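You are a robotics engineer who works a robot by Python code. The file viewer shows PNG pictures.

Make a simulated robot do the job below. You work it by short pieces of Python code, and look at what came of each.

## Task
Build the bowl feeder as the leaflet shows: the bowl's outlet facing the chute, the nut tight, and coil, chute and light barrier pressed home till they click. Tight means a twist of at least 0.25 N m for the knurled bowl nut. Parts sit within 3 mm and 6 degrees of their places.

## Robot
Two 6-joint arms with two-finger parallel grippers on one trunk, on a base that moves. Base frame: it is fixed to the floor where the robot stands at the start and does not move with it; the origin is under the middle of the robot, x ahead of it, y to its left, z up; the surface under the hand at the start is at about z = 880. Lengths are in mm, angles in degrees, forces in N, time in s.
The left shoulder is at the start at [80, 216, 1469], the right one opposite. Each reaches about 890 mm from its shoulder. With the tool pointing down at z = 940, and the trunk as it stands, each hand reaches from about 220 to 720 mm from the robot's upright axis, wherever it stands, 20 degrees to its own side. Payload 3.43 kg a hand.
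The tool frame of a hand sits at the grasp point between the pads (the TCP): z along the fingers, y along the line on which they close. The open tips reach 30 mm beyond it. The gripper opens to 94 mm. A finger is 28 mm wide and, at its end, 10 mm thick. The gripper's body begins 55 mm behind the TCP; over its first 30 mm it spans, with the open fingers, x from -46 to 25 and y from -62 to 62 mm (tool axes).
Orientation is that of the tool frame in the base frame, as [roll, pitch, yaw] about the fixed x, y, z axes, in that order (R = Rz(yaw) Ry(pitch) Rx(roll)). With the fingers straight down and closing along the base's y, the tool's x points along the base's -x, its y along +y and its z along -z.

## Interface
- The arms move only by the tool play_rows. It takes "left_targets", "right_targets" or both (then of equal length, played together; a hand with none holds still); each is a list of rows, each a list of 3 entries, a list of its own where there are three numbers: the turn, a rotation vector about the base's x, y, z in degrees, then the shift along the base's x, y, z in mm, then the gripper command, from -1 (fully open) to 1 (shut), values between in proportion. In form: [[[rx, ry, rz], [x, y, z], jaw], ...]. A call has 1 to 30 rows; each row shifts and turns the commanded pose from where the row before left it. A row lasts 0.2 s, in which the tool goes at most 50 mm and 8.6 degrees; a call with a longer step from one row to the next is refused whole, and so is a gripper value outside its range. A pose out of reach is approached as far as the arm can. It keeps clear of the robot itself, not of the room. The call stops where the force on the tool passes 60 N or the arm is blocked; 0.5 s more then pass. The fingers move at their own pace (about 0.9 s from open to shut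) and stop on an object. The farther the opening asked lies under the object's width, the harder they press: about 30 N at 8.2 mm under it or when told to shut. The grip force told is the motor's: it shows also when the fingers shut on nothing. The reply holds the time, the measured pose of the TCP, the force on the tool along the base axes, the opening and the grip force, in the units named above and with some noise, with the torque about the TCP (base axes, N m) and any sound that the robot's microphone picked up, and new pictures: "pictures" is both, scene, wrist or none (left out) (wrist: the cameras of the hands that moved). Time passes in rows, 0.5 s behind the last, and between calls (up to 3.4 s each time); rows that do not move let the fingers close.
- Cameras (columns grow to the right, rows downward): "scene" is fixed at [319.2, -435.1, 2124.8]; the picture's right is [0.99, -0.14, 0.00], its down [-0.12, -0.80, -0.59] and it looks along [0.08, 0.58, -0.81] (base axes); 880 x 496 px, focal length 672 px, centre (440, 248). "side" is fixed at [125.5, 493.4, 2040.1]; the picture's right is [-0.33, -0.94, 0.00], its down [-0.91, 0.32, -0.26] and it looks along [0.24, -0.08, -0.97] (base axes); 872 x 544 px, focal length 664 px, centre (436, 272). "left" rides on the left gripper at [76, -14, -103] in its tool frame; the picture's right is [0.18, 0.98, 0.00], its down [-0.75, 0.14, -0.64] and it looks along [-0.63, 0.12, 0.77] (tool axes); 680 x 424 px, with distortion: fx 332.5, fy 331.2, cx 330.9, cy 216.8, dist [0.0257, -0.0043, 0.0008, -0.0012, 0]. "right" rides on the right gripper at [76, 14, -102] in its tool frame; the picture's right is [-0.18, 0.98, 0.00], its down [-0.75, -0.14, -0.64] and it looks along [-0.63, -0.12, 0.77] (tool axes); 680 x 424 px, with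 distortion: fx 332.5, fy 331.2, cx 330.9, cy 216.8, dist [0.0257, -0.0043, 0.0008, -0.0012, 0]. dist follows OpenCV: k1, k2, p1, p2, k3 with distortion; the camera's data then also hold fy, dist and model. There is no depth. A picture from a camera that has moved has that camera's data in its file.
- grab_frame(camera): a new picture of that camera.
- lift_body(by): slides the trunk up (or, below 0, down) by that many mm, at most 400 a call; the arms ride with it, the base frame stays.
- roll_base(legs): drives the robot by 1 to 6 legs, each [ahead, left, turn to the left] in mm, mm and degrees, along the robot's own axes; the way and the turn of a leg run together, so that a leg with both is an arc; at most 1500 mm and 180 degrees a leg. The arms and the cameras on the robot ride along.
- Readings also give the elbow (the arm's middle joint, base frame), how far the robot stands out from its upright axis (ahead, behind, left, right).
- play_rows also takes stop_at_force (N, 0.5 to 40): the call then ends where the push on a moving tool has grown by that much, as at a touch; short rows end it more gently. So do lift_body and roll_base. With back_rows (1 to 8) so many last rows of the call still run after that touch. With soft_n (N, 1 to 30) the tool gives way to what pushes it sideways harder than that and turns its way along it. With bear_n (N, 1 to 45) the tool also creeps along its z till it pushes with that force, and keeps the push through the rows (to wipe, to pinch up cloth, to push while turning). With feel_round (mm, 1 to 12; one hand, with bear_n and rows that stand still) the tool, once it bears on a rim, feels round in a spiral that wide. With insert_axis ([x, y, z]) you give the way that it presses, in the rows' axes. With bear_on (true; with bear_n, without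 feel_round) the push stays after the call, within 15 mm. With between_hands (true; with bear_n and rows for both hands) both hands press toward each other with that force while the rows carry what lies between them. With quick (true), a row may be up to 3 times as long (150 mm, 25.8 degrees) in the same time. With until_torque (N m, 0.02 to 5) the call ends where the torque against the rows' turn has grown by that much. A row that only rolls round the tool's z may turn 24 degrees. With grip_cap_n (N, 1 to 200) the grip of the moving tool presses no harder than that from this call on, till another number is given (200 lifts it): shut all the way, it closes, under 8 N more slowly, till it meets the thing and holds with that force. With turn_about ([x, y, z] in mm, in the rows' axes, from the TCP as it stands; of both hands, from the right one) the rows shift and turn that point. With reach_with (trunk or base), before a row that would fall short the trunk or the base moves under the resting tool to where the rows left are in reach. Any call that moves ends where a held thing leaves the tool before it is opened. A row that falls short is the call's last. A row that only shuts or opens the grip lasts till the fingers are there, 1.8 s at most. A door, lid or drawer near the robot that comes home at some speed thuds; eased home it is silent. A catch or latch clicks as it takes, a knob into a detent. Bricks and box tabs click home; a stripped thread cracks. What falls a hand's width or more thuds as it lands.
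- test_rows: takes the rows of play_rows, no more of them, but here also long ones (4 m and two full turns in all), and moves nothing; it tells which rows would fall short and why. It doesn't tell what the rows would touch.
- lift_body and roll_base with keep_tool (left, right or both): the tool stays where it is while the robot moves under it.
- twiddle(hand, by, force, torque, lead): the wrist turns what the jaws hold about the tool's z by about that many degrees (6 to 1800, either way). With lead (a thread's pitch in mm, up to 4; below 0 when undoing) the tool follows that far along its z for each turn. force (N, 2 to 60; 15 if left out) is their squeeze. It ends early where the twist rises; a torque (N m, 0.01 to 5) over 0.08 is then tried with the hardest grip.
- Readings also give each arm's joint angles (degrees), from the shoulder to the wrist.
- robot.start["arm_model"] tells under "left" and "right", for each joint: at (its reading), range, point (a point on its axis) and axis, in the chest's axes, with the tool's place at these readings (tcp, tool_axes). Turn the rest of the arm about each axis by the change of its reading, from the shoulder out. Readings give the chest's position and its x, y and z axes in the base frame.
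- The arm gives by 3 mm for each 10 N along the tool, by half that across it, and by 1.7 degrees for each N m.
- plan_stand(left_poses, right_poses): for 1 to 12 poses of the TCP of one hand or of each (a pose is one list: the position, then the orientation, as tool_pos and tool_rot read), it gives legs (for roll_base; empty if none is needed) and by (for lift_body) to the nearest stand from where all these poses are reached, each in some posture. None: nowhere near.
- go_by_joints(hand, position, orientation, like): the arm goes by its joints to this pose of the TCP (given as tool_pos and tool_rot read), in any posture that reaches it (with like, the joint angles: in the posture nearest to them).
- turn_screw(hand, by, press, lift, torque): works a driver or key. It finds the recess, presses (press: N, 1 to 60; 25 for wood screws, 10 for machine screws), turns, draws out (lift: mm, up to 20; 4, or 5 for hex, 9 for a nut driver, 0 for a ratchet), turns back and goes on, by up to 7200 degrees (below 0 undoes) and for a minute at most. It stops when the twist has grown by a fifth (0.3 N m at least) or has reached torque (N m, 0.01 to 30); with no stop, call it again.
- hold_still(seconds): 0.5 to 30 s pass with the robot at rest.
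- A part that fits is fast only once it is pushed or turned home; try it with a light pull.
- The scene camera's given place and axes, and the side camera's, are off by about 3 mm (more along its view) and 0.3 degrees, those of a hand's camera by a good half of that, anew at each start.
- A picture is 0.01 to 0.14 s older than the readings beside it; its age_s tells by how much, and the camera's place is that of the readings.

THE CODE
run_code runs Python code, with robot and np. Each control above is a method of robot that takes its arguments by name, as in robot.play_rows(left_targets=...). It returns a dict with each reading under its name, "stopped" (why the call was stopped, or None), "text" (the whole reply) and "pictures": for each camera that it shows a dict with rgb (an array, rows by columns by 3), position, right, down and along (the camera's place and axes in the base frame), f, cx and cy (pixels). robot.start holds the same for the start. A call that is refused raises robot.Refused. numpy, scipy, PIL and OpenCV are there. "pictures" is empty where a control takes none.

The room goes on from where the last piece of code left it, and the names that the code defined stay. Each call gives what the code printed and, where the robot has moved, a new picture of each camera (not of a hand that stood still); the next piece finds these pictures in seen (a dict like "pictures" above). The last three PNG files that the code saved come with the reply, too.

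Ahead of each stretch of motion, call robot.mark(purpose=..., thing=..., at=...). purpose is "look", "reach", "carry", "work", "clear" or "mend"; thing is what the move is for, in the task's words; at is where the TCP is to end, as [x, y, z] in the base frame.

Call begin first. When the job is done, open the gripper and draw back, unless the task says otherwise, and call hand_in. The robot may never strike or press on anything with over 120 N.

Request:
begin()

```text
The code runs in /workdir/runs/start0.
time: 0.0
left_tool_pos: [319.7, 447.8, 999.3]
left_tool_rot: [179.9, 0.0, 180.0]
left_contact_force: [0.5, 0.0, -0.2]
left_torque: [0.02, -0.02, -0.03]
left_width: 94.1
left_grasp_force: 0.0
left_joint angles: [43.9, -1.2, 0.0, 115.9, -0.1, -114.6, -44.0]
left_elbow: [97.5, 236.4, 1108.1]
right_tool_pos: [525.6, 81.6, 999.4]
right_tool_rot: [180.0, 0.1, 179.9]
right_contact_force: [-0.1, -0.3, 0.2]
right_torque: [0.0, 0.01, 0.02]
right_width: 93.9
right_grasp_force: 0.1
right_joint angles: [-33.7, 30.6, 0.0, 71.2, 0.0, -101.8, 33.7]
right_elbow: [258.7, -97.0, 1175.1]
trunk travel left (down, up): [-801.0, 39.0]
robot x, y, heading: [1.3, 1.7, -0.1]
stands out: [578.0, 332.0, 510.0, 312.0]
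chest position: [0.1, 0.2, 1468.9]
chest axes: [[1.0, 0.0, -0.0002], [0.0, 1.0, -0.0001], [0.0002, 0.0001, 1.0]]
at 0 s; pictures: scene, right, left, side
```

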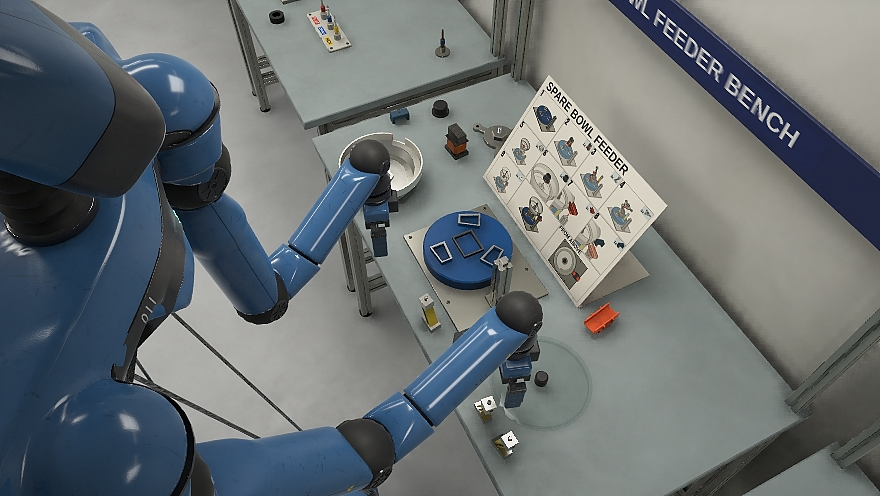

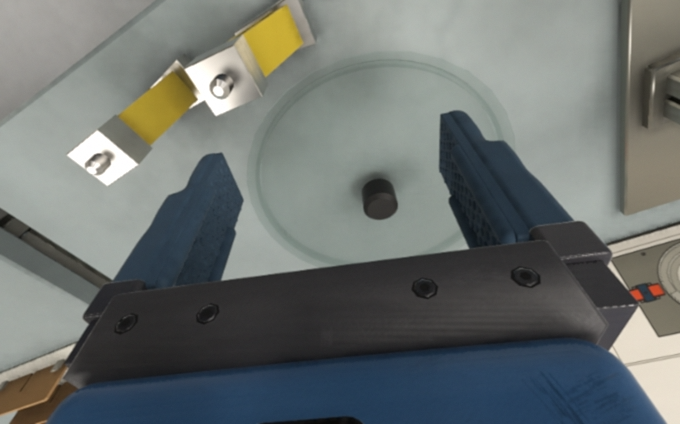

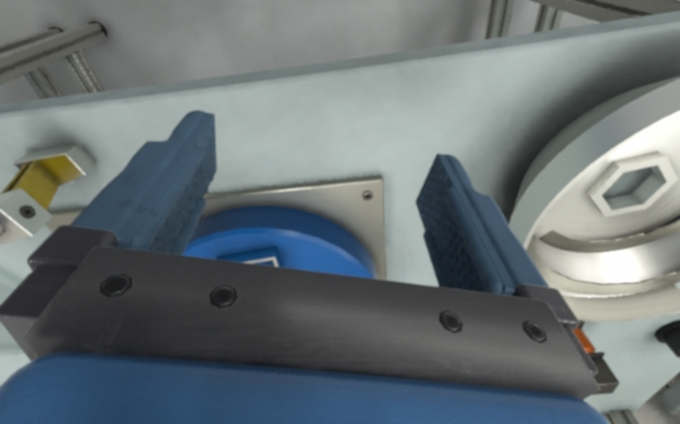

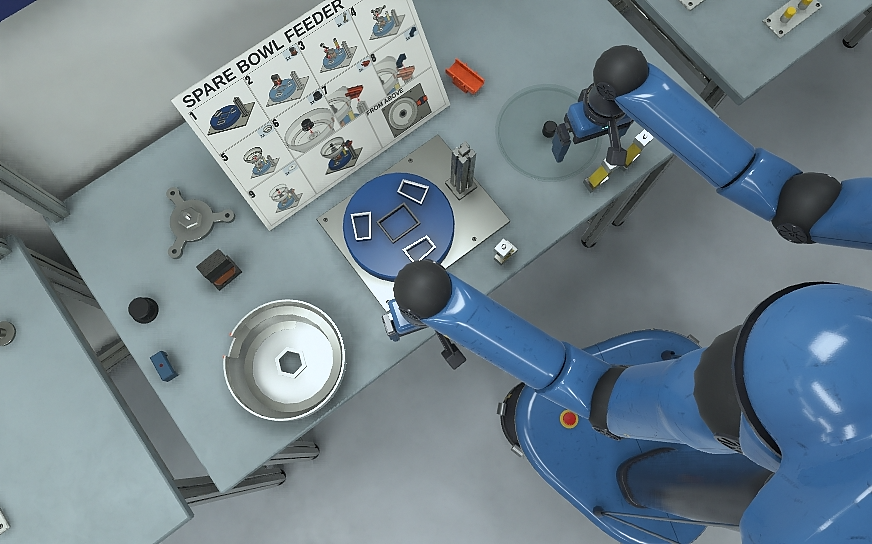

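```python
import cv2, numpy as np
from PIL import Image
print(robot.start.keys())
P=robot.start['pictures']
for k,v in P.items():
    print(k,{a:(b if a!='rgb' else b.shape) for a,b in v.items()})
print(robot.start['arm_model'])
def crop(img,x0,y0,x1,y1,s,name):
    c=cv2.resize(img[y0:y1,x0:x1],None,fx=s,fy=s,interpolation=cv2.INTER_CUBIC)
    Image.fromarray(c).save(name)
crop(P['side']['rgb'],160,0,460,240,5,'a.png')
crop(P['scene']['rgb'],470,65,680,315,5,'b.png')
```

```text
dict_keys(['stopped', 'text', 'time', 'left_tool_pos', 'left_tool_rot', 'left_contact_force', 'left_torque', 'left_width', 'left_grasp_force', 'left_joint angles', 'left_elbow', 'right_tool_pos', 'right_tool_rot', 'right_contact_force', 'right_torque', 'right_width', 'right_grasp_force', 'right_joint angles', 'right_elbow', 'trunk travel left (down, up)', 'robot x, y, heading', 'stands out', 'chest position', 'chest axes', 'pictures', 'arm_model'])
scene {'position': array([ 319.2, -435.1, 2124.8]), 'right': array([ 0.9895, -0.1444,  0.    ]), 'down': array([-0.1168, -0.8007, -0.5876]), 'along': array([ 0.0848,  0.5814, -0.8092]), 'f': 672.4, 'cx': 440.0, 'cy': 248.0, 'age_s': 0.022, 'rgb': (496, 880, 3)}
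right {'position': array([ 448.9,   95.4, 1101.8]), 'right': array([0.1843, 0.9829, 0.0011]), 'down': array([ 0.7524, -0.1418,  0.6433]), 'along': array([ 0.6325, -0.1178, -0.7656]), 'f': 332.5, 'cx': 330.9, 'cy': 216.8, 'fy': 331.2, 'dist': array([ 0.0257, -0.0043,  0.0008, -0.0012,  0.    ]), 'model': 'radial', 'age_s': 0.049, 'rgb': (424, 680, 3)}
left {'position': array([ 244.5,  434.4, 1102.5]), 'right': array([-1.831e-01,  9.831e-01,  7.000e-04]), 'down': array([0.7533, 0.1398, 0.6427]), 'along': array([ 0.6317,  0.1182, -0.7661]), 'f': 332.5, 'cx': 330.9, 'cy': 216.8, 'fy': 331.2, 'dist': array([ 0.0257, -0.0043,  0.0008, -0.0012,  0.    ]), 'model': 'radial', 'age_s': 0.05, 'rgb': (424, 680, 3)}
side {'position': array([ 125.5,  493.4, 2040.1]), 'right': array([-0.3278, -0.9447,  0.    ]), 'down': array([-0.9133,  0.3169, -0.2557]), 'along': array([ 0.2416, -0.0838, -0.9668]), 'f': 663.8, 'cx': 436.0, 'cy': 272.0, 'age_s': 0.036, 'rgb': (544, 872, 3)}
{'left': {'at': [43.93, -1.17, 0.0, 115.9, -0.11, -114.63, -44.01], 'range': [[-107.0, 107.0], [-66.0, 124.0], [0.0, 0.0], [2.0, 147.0], [-164.0, 164.0], [-115.0, 115.0], [-172.0, 172.0]], 'point': [[79.7, 215.5, 102.1], [79.7, 215.5, 0.2], [78.1, 213.9, -108.5], [101.1, 236.0, -362.9], [178.7, 310.8, -354.0], [319.9, 446.9, -263.6], [320.0, 447.1, -333.6]], 'axis': [[-0.0002, -0.0001, 1.0], [0.6938, -0.7202, 0.0001], [0.0, 0.0, 0.0], [0.6938, -0.7202, 0.0001], [-0.654, -0.6301, -0.4185], [0.6944, -0.7196, -0.0017], [-0.0002, -0.0026, 1.0]], 'slides': [False, False, False, False, False, False, False], 'tcp': [320.0, 447.4, -468.6], 'tool_axes': [[-1.0, 0.0006, -0.0002], [0.0006, 1.0, 0.0026], [0.0002, 0.0026, -1.0]]}, 'right': {'at': [-33.69, 30.62, 0.0, 71.22, 0.0, -101.83, 33.69], 'range': [[-107.0, 107.0], [-66.0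, 124.0], [0.0, 0.0], [2.0, 147.0], [-164.0, 164.0], [-115.0, 115.0], [-172.0, 172.0]], 'point': [[79.7, -215.8, 102.1], [79.7, -215.8, 0.2], [125.8, -185.1, -93.4], [259.9, -95.7, -292.8], [348.9, -36.3, -308.2], [524.8, 81.0, -263.9], [524.8, 81.0, -333.9]], 'axis': [[0.0002, 0.0001, -1.0], [0.5548, -0.832, 0.0], [0.0, 0.0, 0.0], [0.5548, -0.832, 0.0], [0.8143, 0.543, 0.2053], [0.5548, -0.832, 0.0001], [0.0003, 0.0001, -1.0]], 'slides': [False, False, False, False, False, False, False], 'tcp': [524.8, 81.0, -468.9], 'tool_axes': [[-1.0, 0.0, -0.0003], [0.0, 1.0, 0.0001], [0.0003, 0.0001, -1.0]]}}
at 0 s; pictures: a.png, b.png
```

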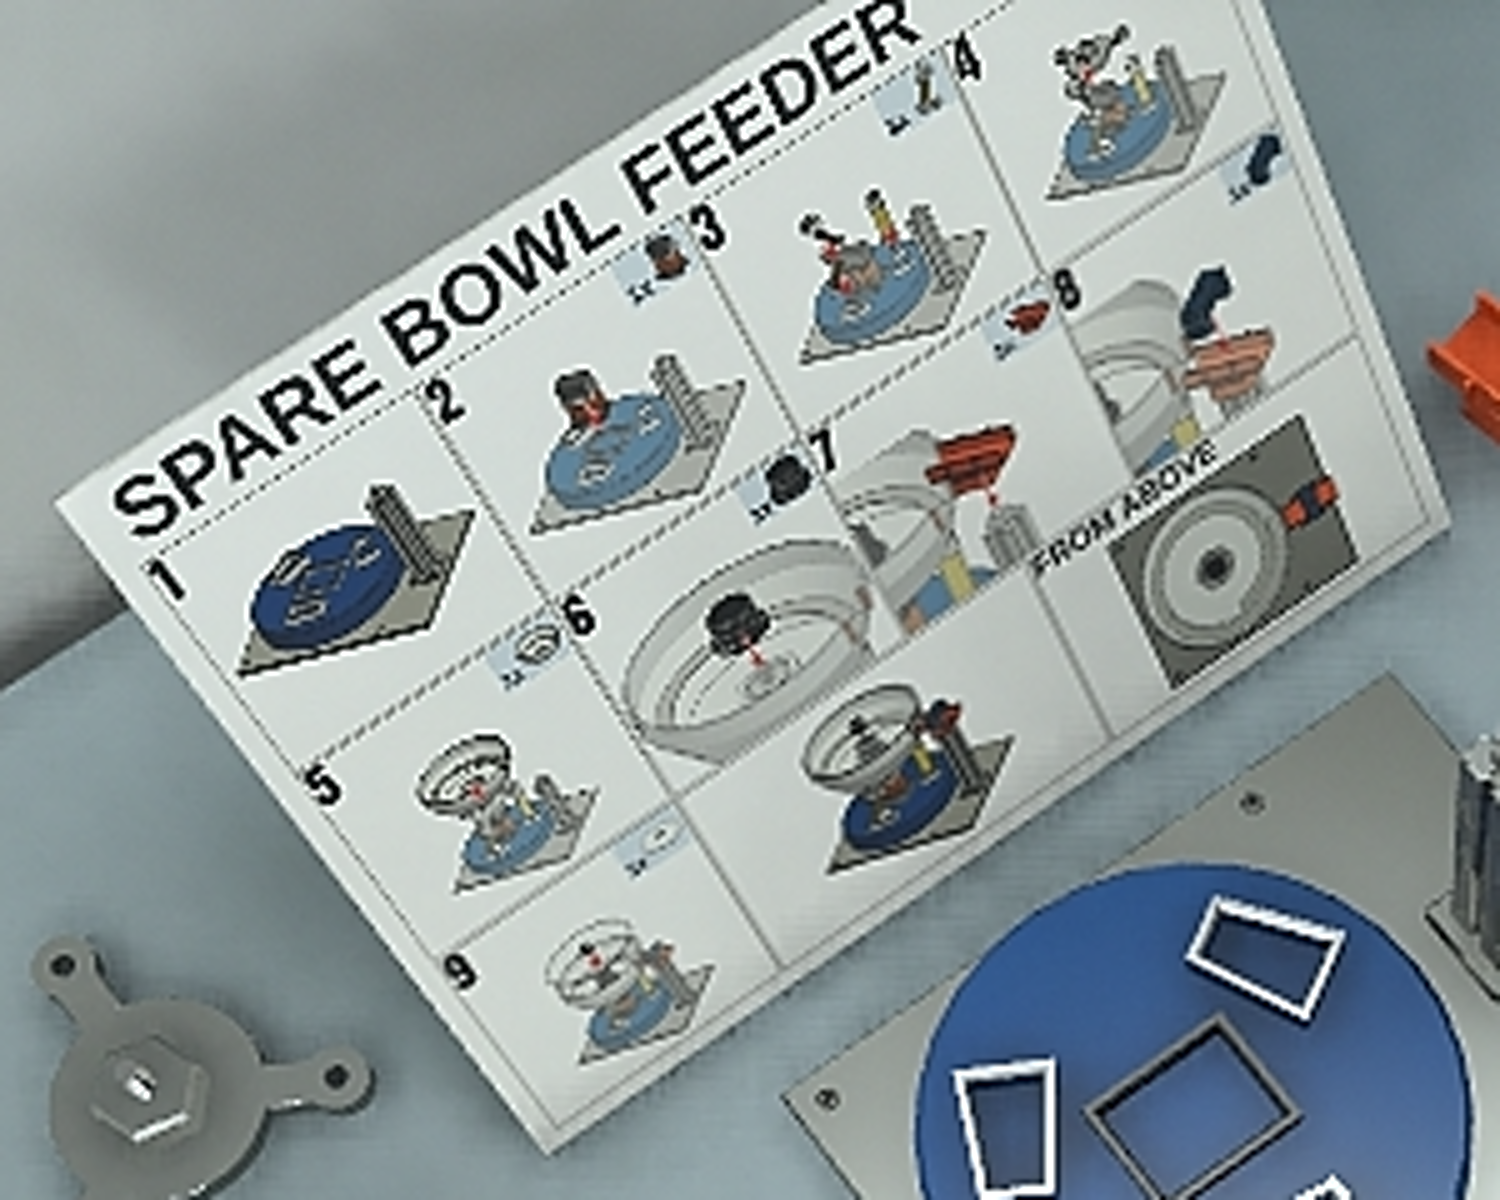

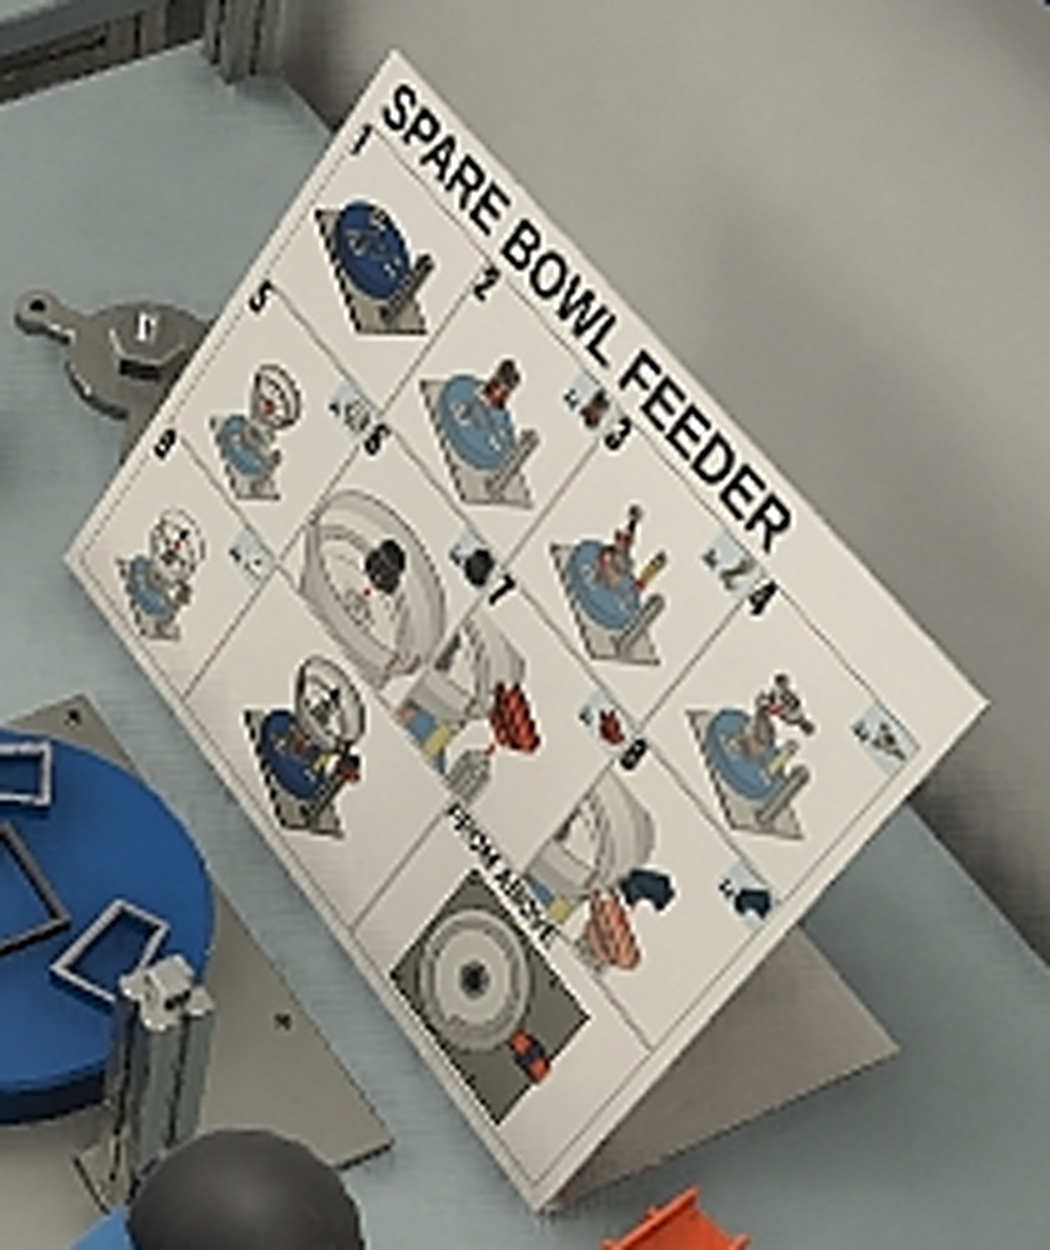

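```python
def avg(cam,n=12):
    fs=[]
    for i in range(n):
        r=robot.grab_frame(camera=cam)
        p=r['pictures'][cam] if 'pictures' in r else r
        fs.append(p['rgb'].astype(np.float32))
    p=dict(p); p['rgb']=np.clip(np.mean(fs,0),0,255).astype(np.uint8)
    return p,fs
S,fs=avg('side'); C,fc=avg('scene')
print(np.std(fs,0).mean(),np.std(fc,0).mean())
def ray(p,u,v):
    if 'dist' in p:
        K=np.array([[p['f'],0,p['cx']],[0,p.get('fy',p['f']),p['cy']],[0,0,1]])
        x,y=cv2.undistortPoints(np.array([[[u,v]]],float),K,np.array(p['dist']))[0,0]
    else:
        x=(u-p['cx'])/p['f'];y=(v-p['cy'])/p['f']
    d=np.array(p['along'])+x*np.array(p['right'])+y*np.array(p['down'])
    return np.array(p['position'],float),d/np.linalg.norm(d)
def onz(p,u,v,z):
    o,d=ray(p,u,v); return o+d*(z-o[2])/d[2]
def proj(p,X):
    X=np.atleast_2d(np.array(X,float))-np.array(p['position'])
    z=X@p['along'];x=X@p['right']/z;y=X@p['down']/z
    if 'dist' in p:
        k1,k2,p1,p2,k3=p['dist'];r2=x*x+y*y;f=1+k1*r2+k2*r2**2+k3*r2**3
        x,y=x*f+2*p1*x*y+p2*(r2+2*x*x),y*f+p1*(r2+2*y*y)+2*p2*x*y
    return np.stack([p['cx']+p['f']*x,p['cy']+p.get('fy',p['f'])*y],-1)
def tri(*obs):
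    A=np.zeros((3,3));b=np.zeros(3);rs=[ray(*o) for o in obs]
    for o,d in rs:
        M=np.eye(3)-np.outer(d,d);A+=M;b+=M@o
    X=np.linalg.solve(A,b)
    return X,[round(float(np.linalg.norm(np.cross(X-o,d))),2) for o,d in rs]
np.set_printoptions(precision=2,suppress=True)
crop(S['rgb'],300,110,540,330,5,'a.png')
crop(S['rgb'],110,170,360,440,5,'b.png')
crop(C['rgb'],390,190,630,350,6,'c.png')
```

```text
0.7136699 0.71420276
at 0 s; pictures: a.png, b.png, c.png
```

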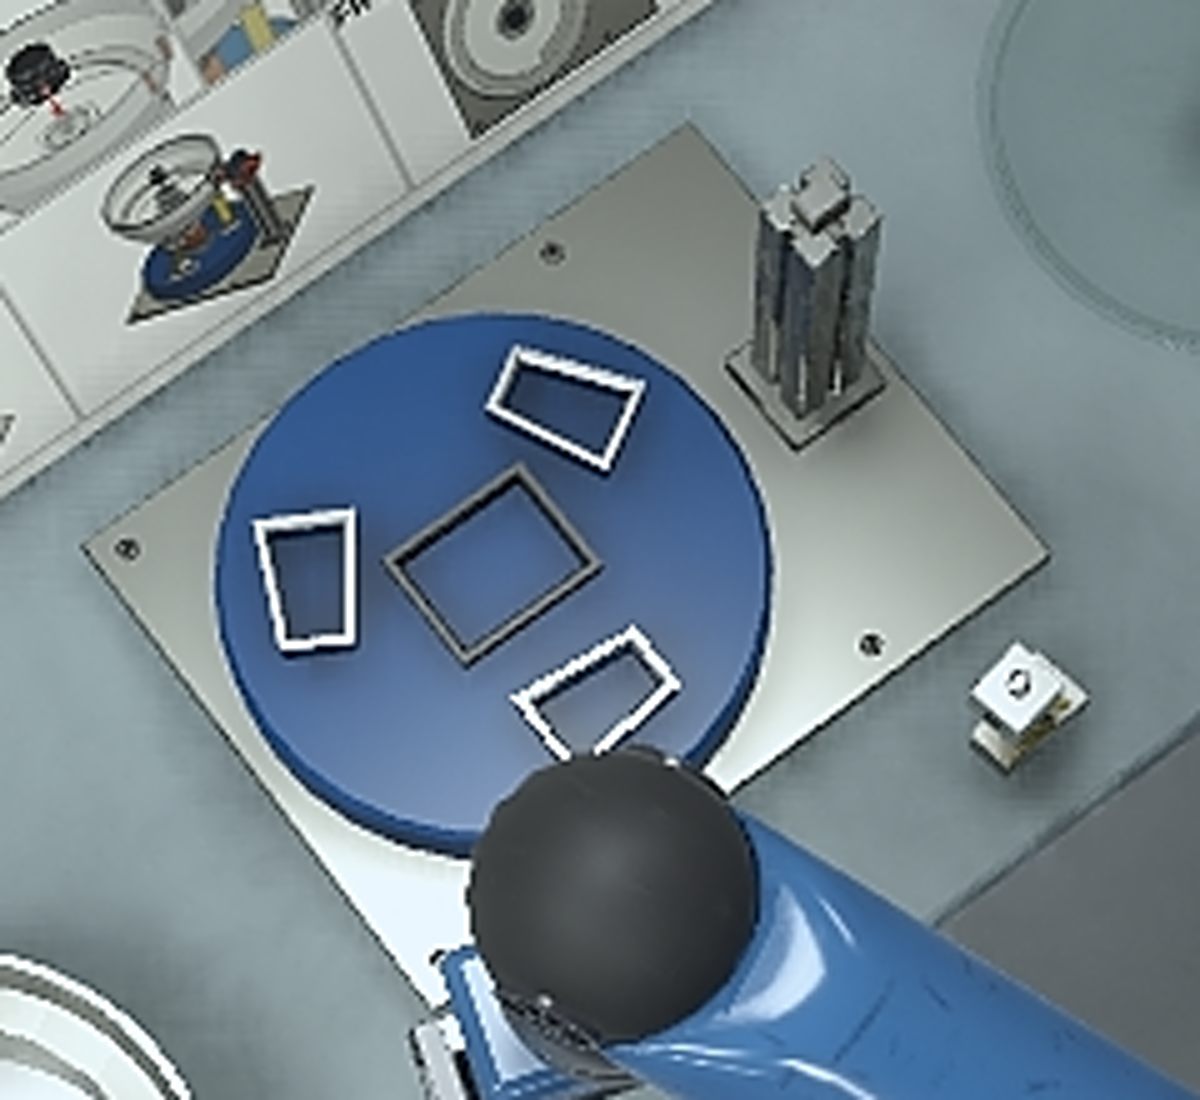

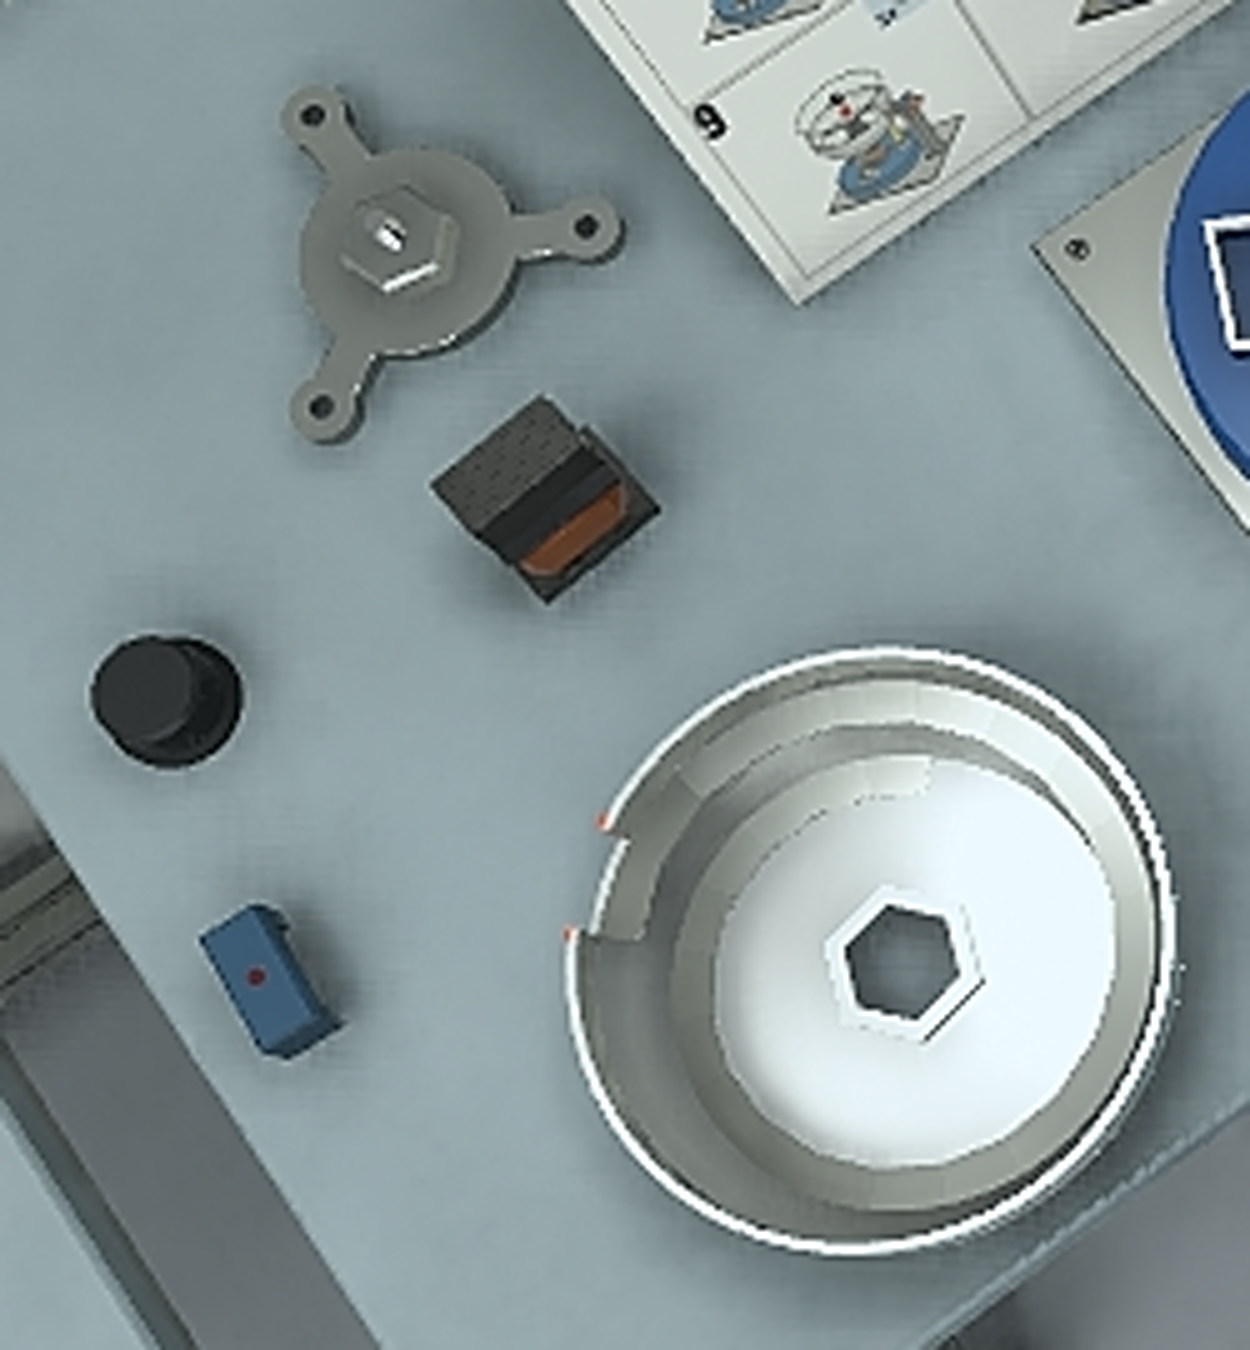

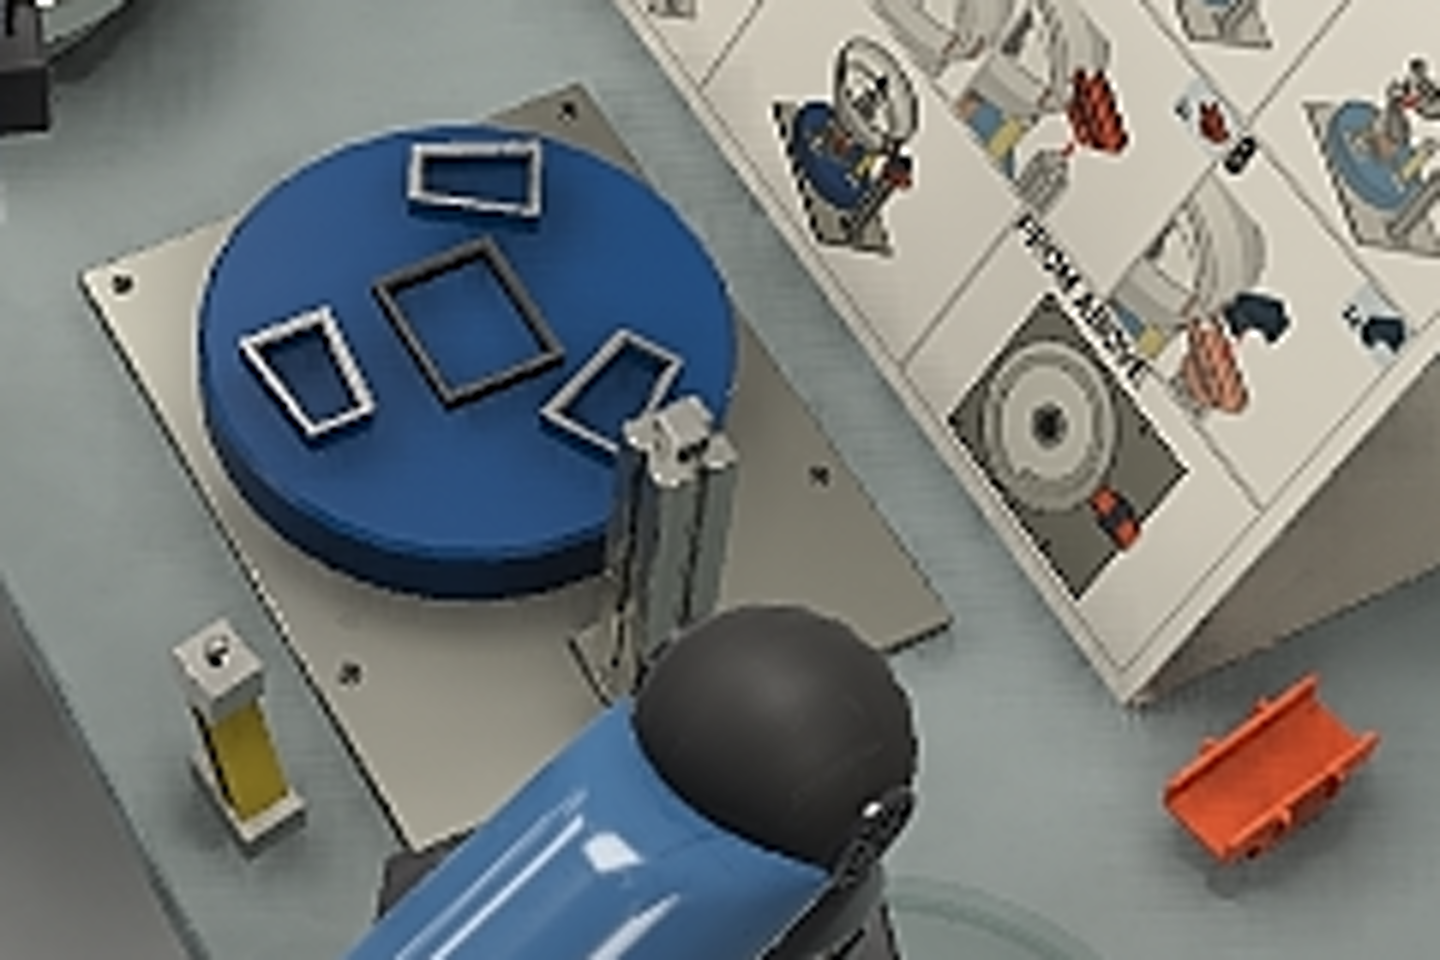

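```python
crop(S['rgb'],430,40,680,210,6,'a.png')
crop(C['rgb'],330,85,530,205,7,'b.png')
Rr,_=avg('right',6); Ll,_=avg('left',6)
crop(Rr['rgb'],40,0,340,200,5,'c.png')
```

```text
at 0 s; pictures: a.png, b.png, c.png
```

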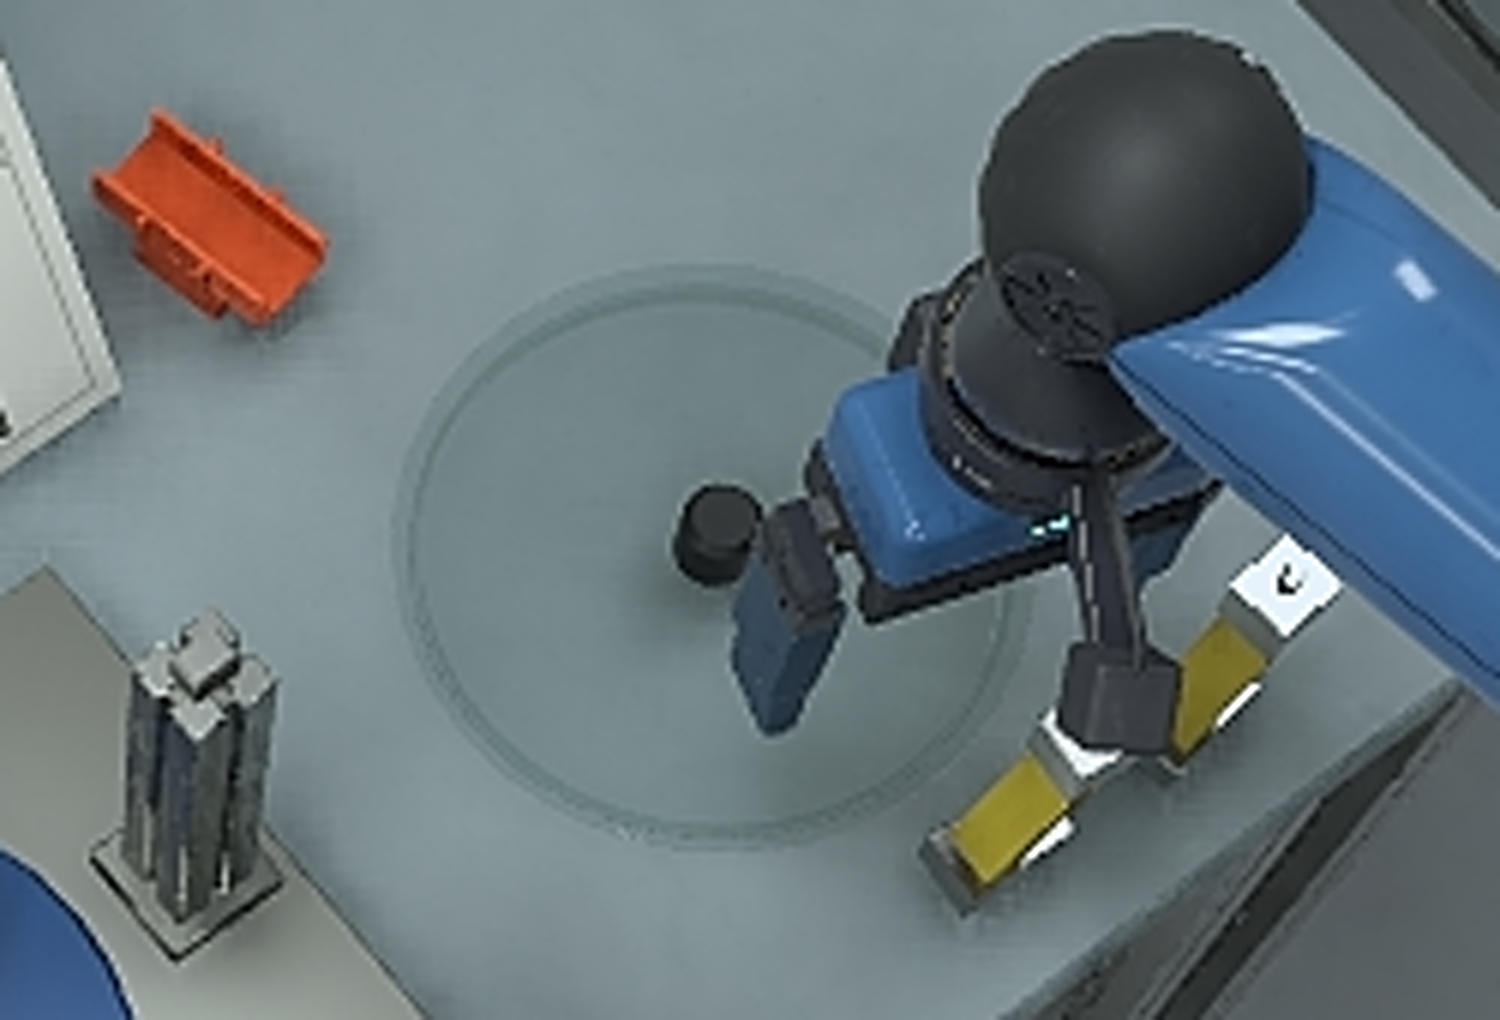

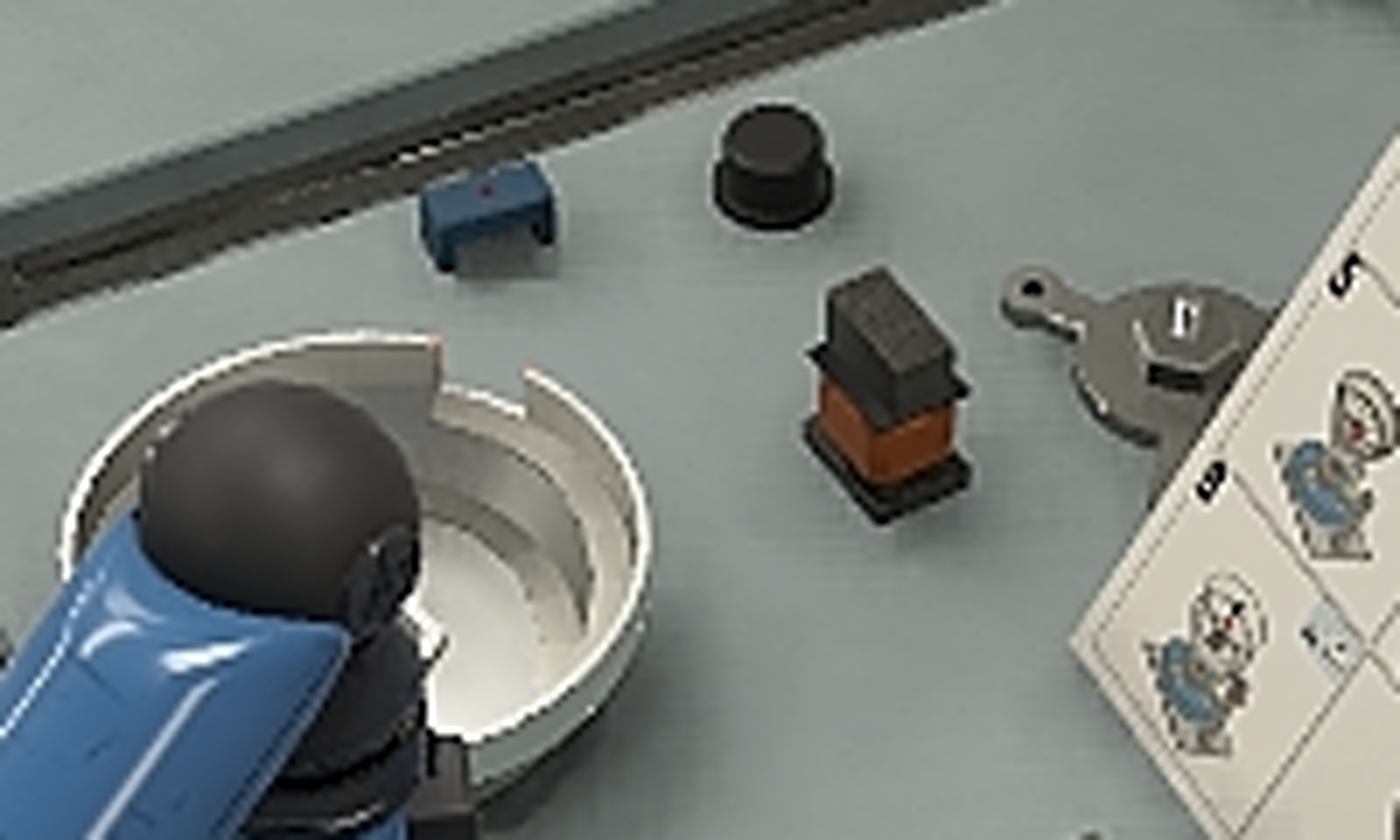

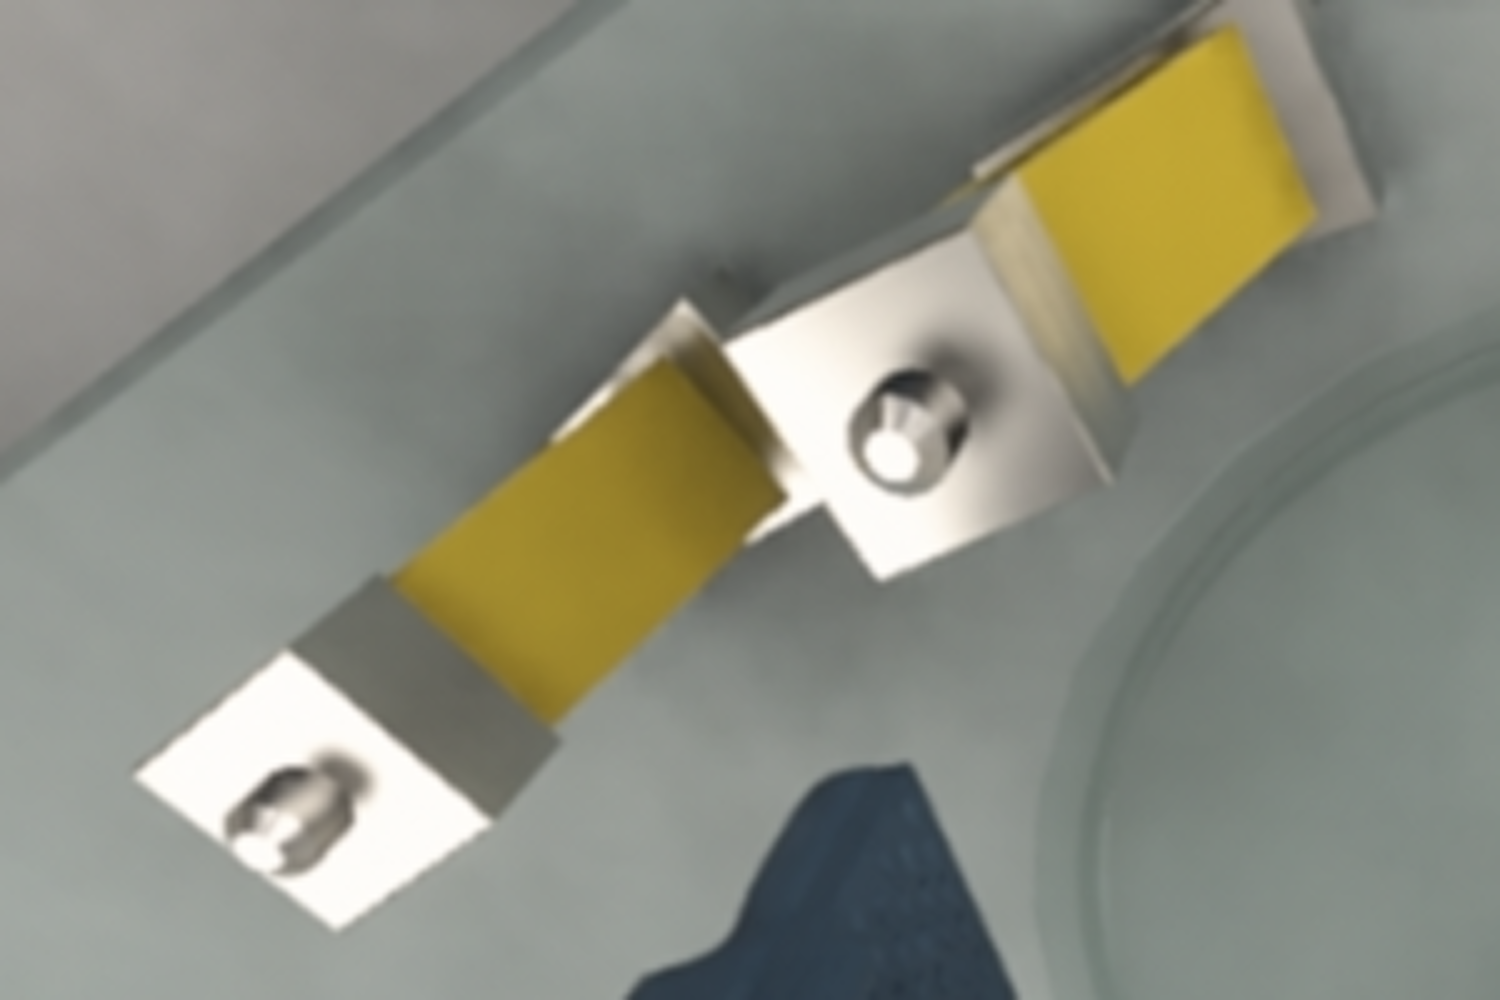

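```python
sa=lambda x,y:(S,300+x/5,110+y/5)
sb=lambda x,y:(S,110+x/5,170+y/5)
sc=lambda x,y:(S,430+x/6,40+y/6)
ca=lambda x,y:(C,390+x/6,190+y/6)
cb=lambda x,y:(C,330+x/7,85+y/7)
ra=lambda x,y:(Rr,40+x/5-.5,y/5-.5)
pts={
'plate1':(sa(82,545),ca(580,84)),'plate2':(sa(690,122),ca(950,622)),
'scr1':(sa(127,549),ca(568,110)),'scr2':(sa(552,252),ca(820,475)),'scr3':(sa(870,644),ca(350,673)),
'scr4':((Ll,367.5,195),ca(122,284)),
'cs1':(sa(383,560),ca(485,237)),'cs2':(sa(521,462),ca(563,355)),'cs3':(sa(603,566),ca(450,402)),'cs4':(sa(466,665),ca(372,283)),
'B1':(sa(252,521),ca(542,141)),'B2':(sa(355,508),ca(541,216)),'B3':(sa(354,645),ca(408,203)),'B4':(sa(283,652),ca(410,143)),
'C1':(sa(512,697),ca(328,308)),'C2':(sa(634,626),ca(375,408)),'C3':(sa(682,684),ca(310,437)),
'A1':(sa(485,408),ca(625,329)),'A2':(sa(515,347),ca(684,358)),'A3':(sa(607,470),ca(541,410)),
'tenon':(sa(820,185),ca(682,420)),
'coil1':(sb(430,486),cb(826,293)),'coil2':(sb(541,394),cb(953,350)),'coil3':(sb(583,443),cb(897,375)),'coil4':(sb(472,535),cb(826,293)),'coil1b':(sb(430,486),cb(882,266)),
'nut':(sb(143,688),cb(774,138)),'bar':(sb(256,977),cb(487,190)),
'sphole':(sb(321,407),cb(1032,289)),'stud':(sb(383,230),cb(1185,303)),
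'out1':(sb(603,822),cb(529,371)),'out2':(sb(569,934),cb(436,343)),
'spr1pin':(sa(1019,682),ca(218,648)),
'spr1a':(sa(1017,643),ca(263,668)),'spr1b':(sa(971,692),ca(224,618)),'spr1c':(sa(1017,735),ca(172,652)),'spr1d':(sa(1063,686),ca(211,702)),
'ch1':(sc(160,110),ca(1378,737)),'ch2':(sc(94,180),ca(1312,677)),'ch3':(sc(328,241),ca(1225,850)),'ch4':(sc(262,308),ca(1165,793)),
'lid':(sc(724,517),(Rr,380,205),(C,541.5,376.5)),
'spr2pin':(ra(890,455),(C,489,402)),'spr3pin':(ra(255,850),sc(1293,575),(C,510.5,437)),
}
for k,o in pts.items(): print(k,*tri(*o))
crop(C['rgb'],460,330,610,470,8,'a.png')
crop(Ll['rgb'],0,120,160,260,7,'b.png')
crop(Ll['rgb'],480,60,680,424,4,'c.png')
```

```text
plate1 [579.33 567.53 886.81] [1.37, 1.37]
plate2 [666.04 300.69 886.24] [2.17, 2.17]
scr1 [571.29 552.24 890.22] [1.19, 1.19]
scr2 [631.94 367.81 889.56] [1.34, 1.34]
scr3 [447.25 307.82 890.52] [1.79, 1.79]
scr4 [386.04 488.36 896.92] [1.57, 1.57]
cs1 [522.12 465.88 928.7 ] [1.79, 1.79]
cs2 [541.11 408.17 928.57] [1.81, 1.81]
cs3 [495.8  393.31 927.96] [0.8, 0.8]
cs4 [476.35 450.44 928.62] [1.12, 1.12]
B1 [550.39 505.33 932.08] [1.35, 1.35]
B2 [543.25 469.53 932.39] [1.09, 1.09]
B3 [495.7  485.22 929.39] [1.36, 1.36]
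B4 [500.   509.51 934.49] [1.04, 1.04]
C1 [458.49 438.99 932.11] [1.53, 1.53]
C2 [468.42 390.61 934.19] [1.58, 1.58]
C3 [443.24 381.68 933.64] [1.4, 1.4]
A1 [564.52 414.19 931.34] [1.06, 1.06]
A2 [582.72 396.89 933.05] [0.83, 0.83]
A3 [527.   380.93 934.13] [1.02, 1.02]
tenon [ 554.5   294.57 1046.33] [3.25, 3.25]
coil1 [525.85 776.58 955.03] [11.62, 11.62]
coil2 [556.22 736.92 953.54] [1.48, 1.48]
coil3 [534.81 727.84 953.25] [1.4, 1.4]
coil4 [516.14 771.56 953.11] [1.04, 1.04]
coil1b [537.35 780.59 954.46] [0.71, 0.71]
nut [517.1  905.28 906.09] [1.0, 1.0]
bar [405.93 890.61 907.61] [0.55, 0.55]
sphole [603.17 827.6  890.01] [1.11, 1.11]
stud [649.82 783.52 917.74] [0.26, 0.26]
out1 [408.47 756.41 945.04] [1.25, 1.25]
out2 [377.13 777.31 942.42] [0.66, 0.66]
spr1pin [396.66 277.39 967.72] [1.53, 1.53]
spr1a [411.35 271.7  960.84] [1.81, 1.81]
spr1b [400.49 292.78 961.38] [1.33, 1.33]
spr1c [381.48 283.02 959.59] [1.43, 1.43]
spr1d [392.33 261.98 959.19] [1.79, 1.79]
ch1 [794.58 218.44 910.78] [1.51, 1.51]
ch2 [779.37 246.35 908.63] [1.14, 1.14]
ch3 [731.18 183.61 910.7 ] [3.04, 3.04]
ch4 [718.18 210.42 906.38] [2.92, 2.92]
lid [600.51 101.72 912.45] [2.32, 1.49, 2.95]
spr2pin [483.04  41.69 966.07] [4.07, 4.07]
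spr3pin [507.02 -29.54 968.54] [3.34, 0.81, 3.04]
at 0 s; pictures: a.png, b.png, c.png
```

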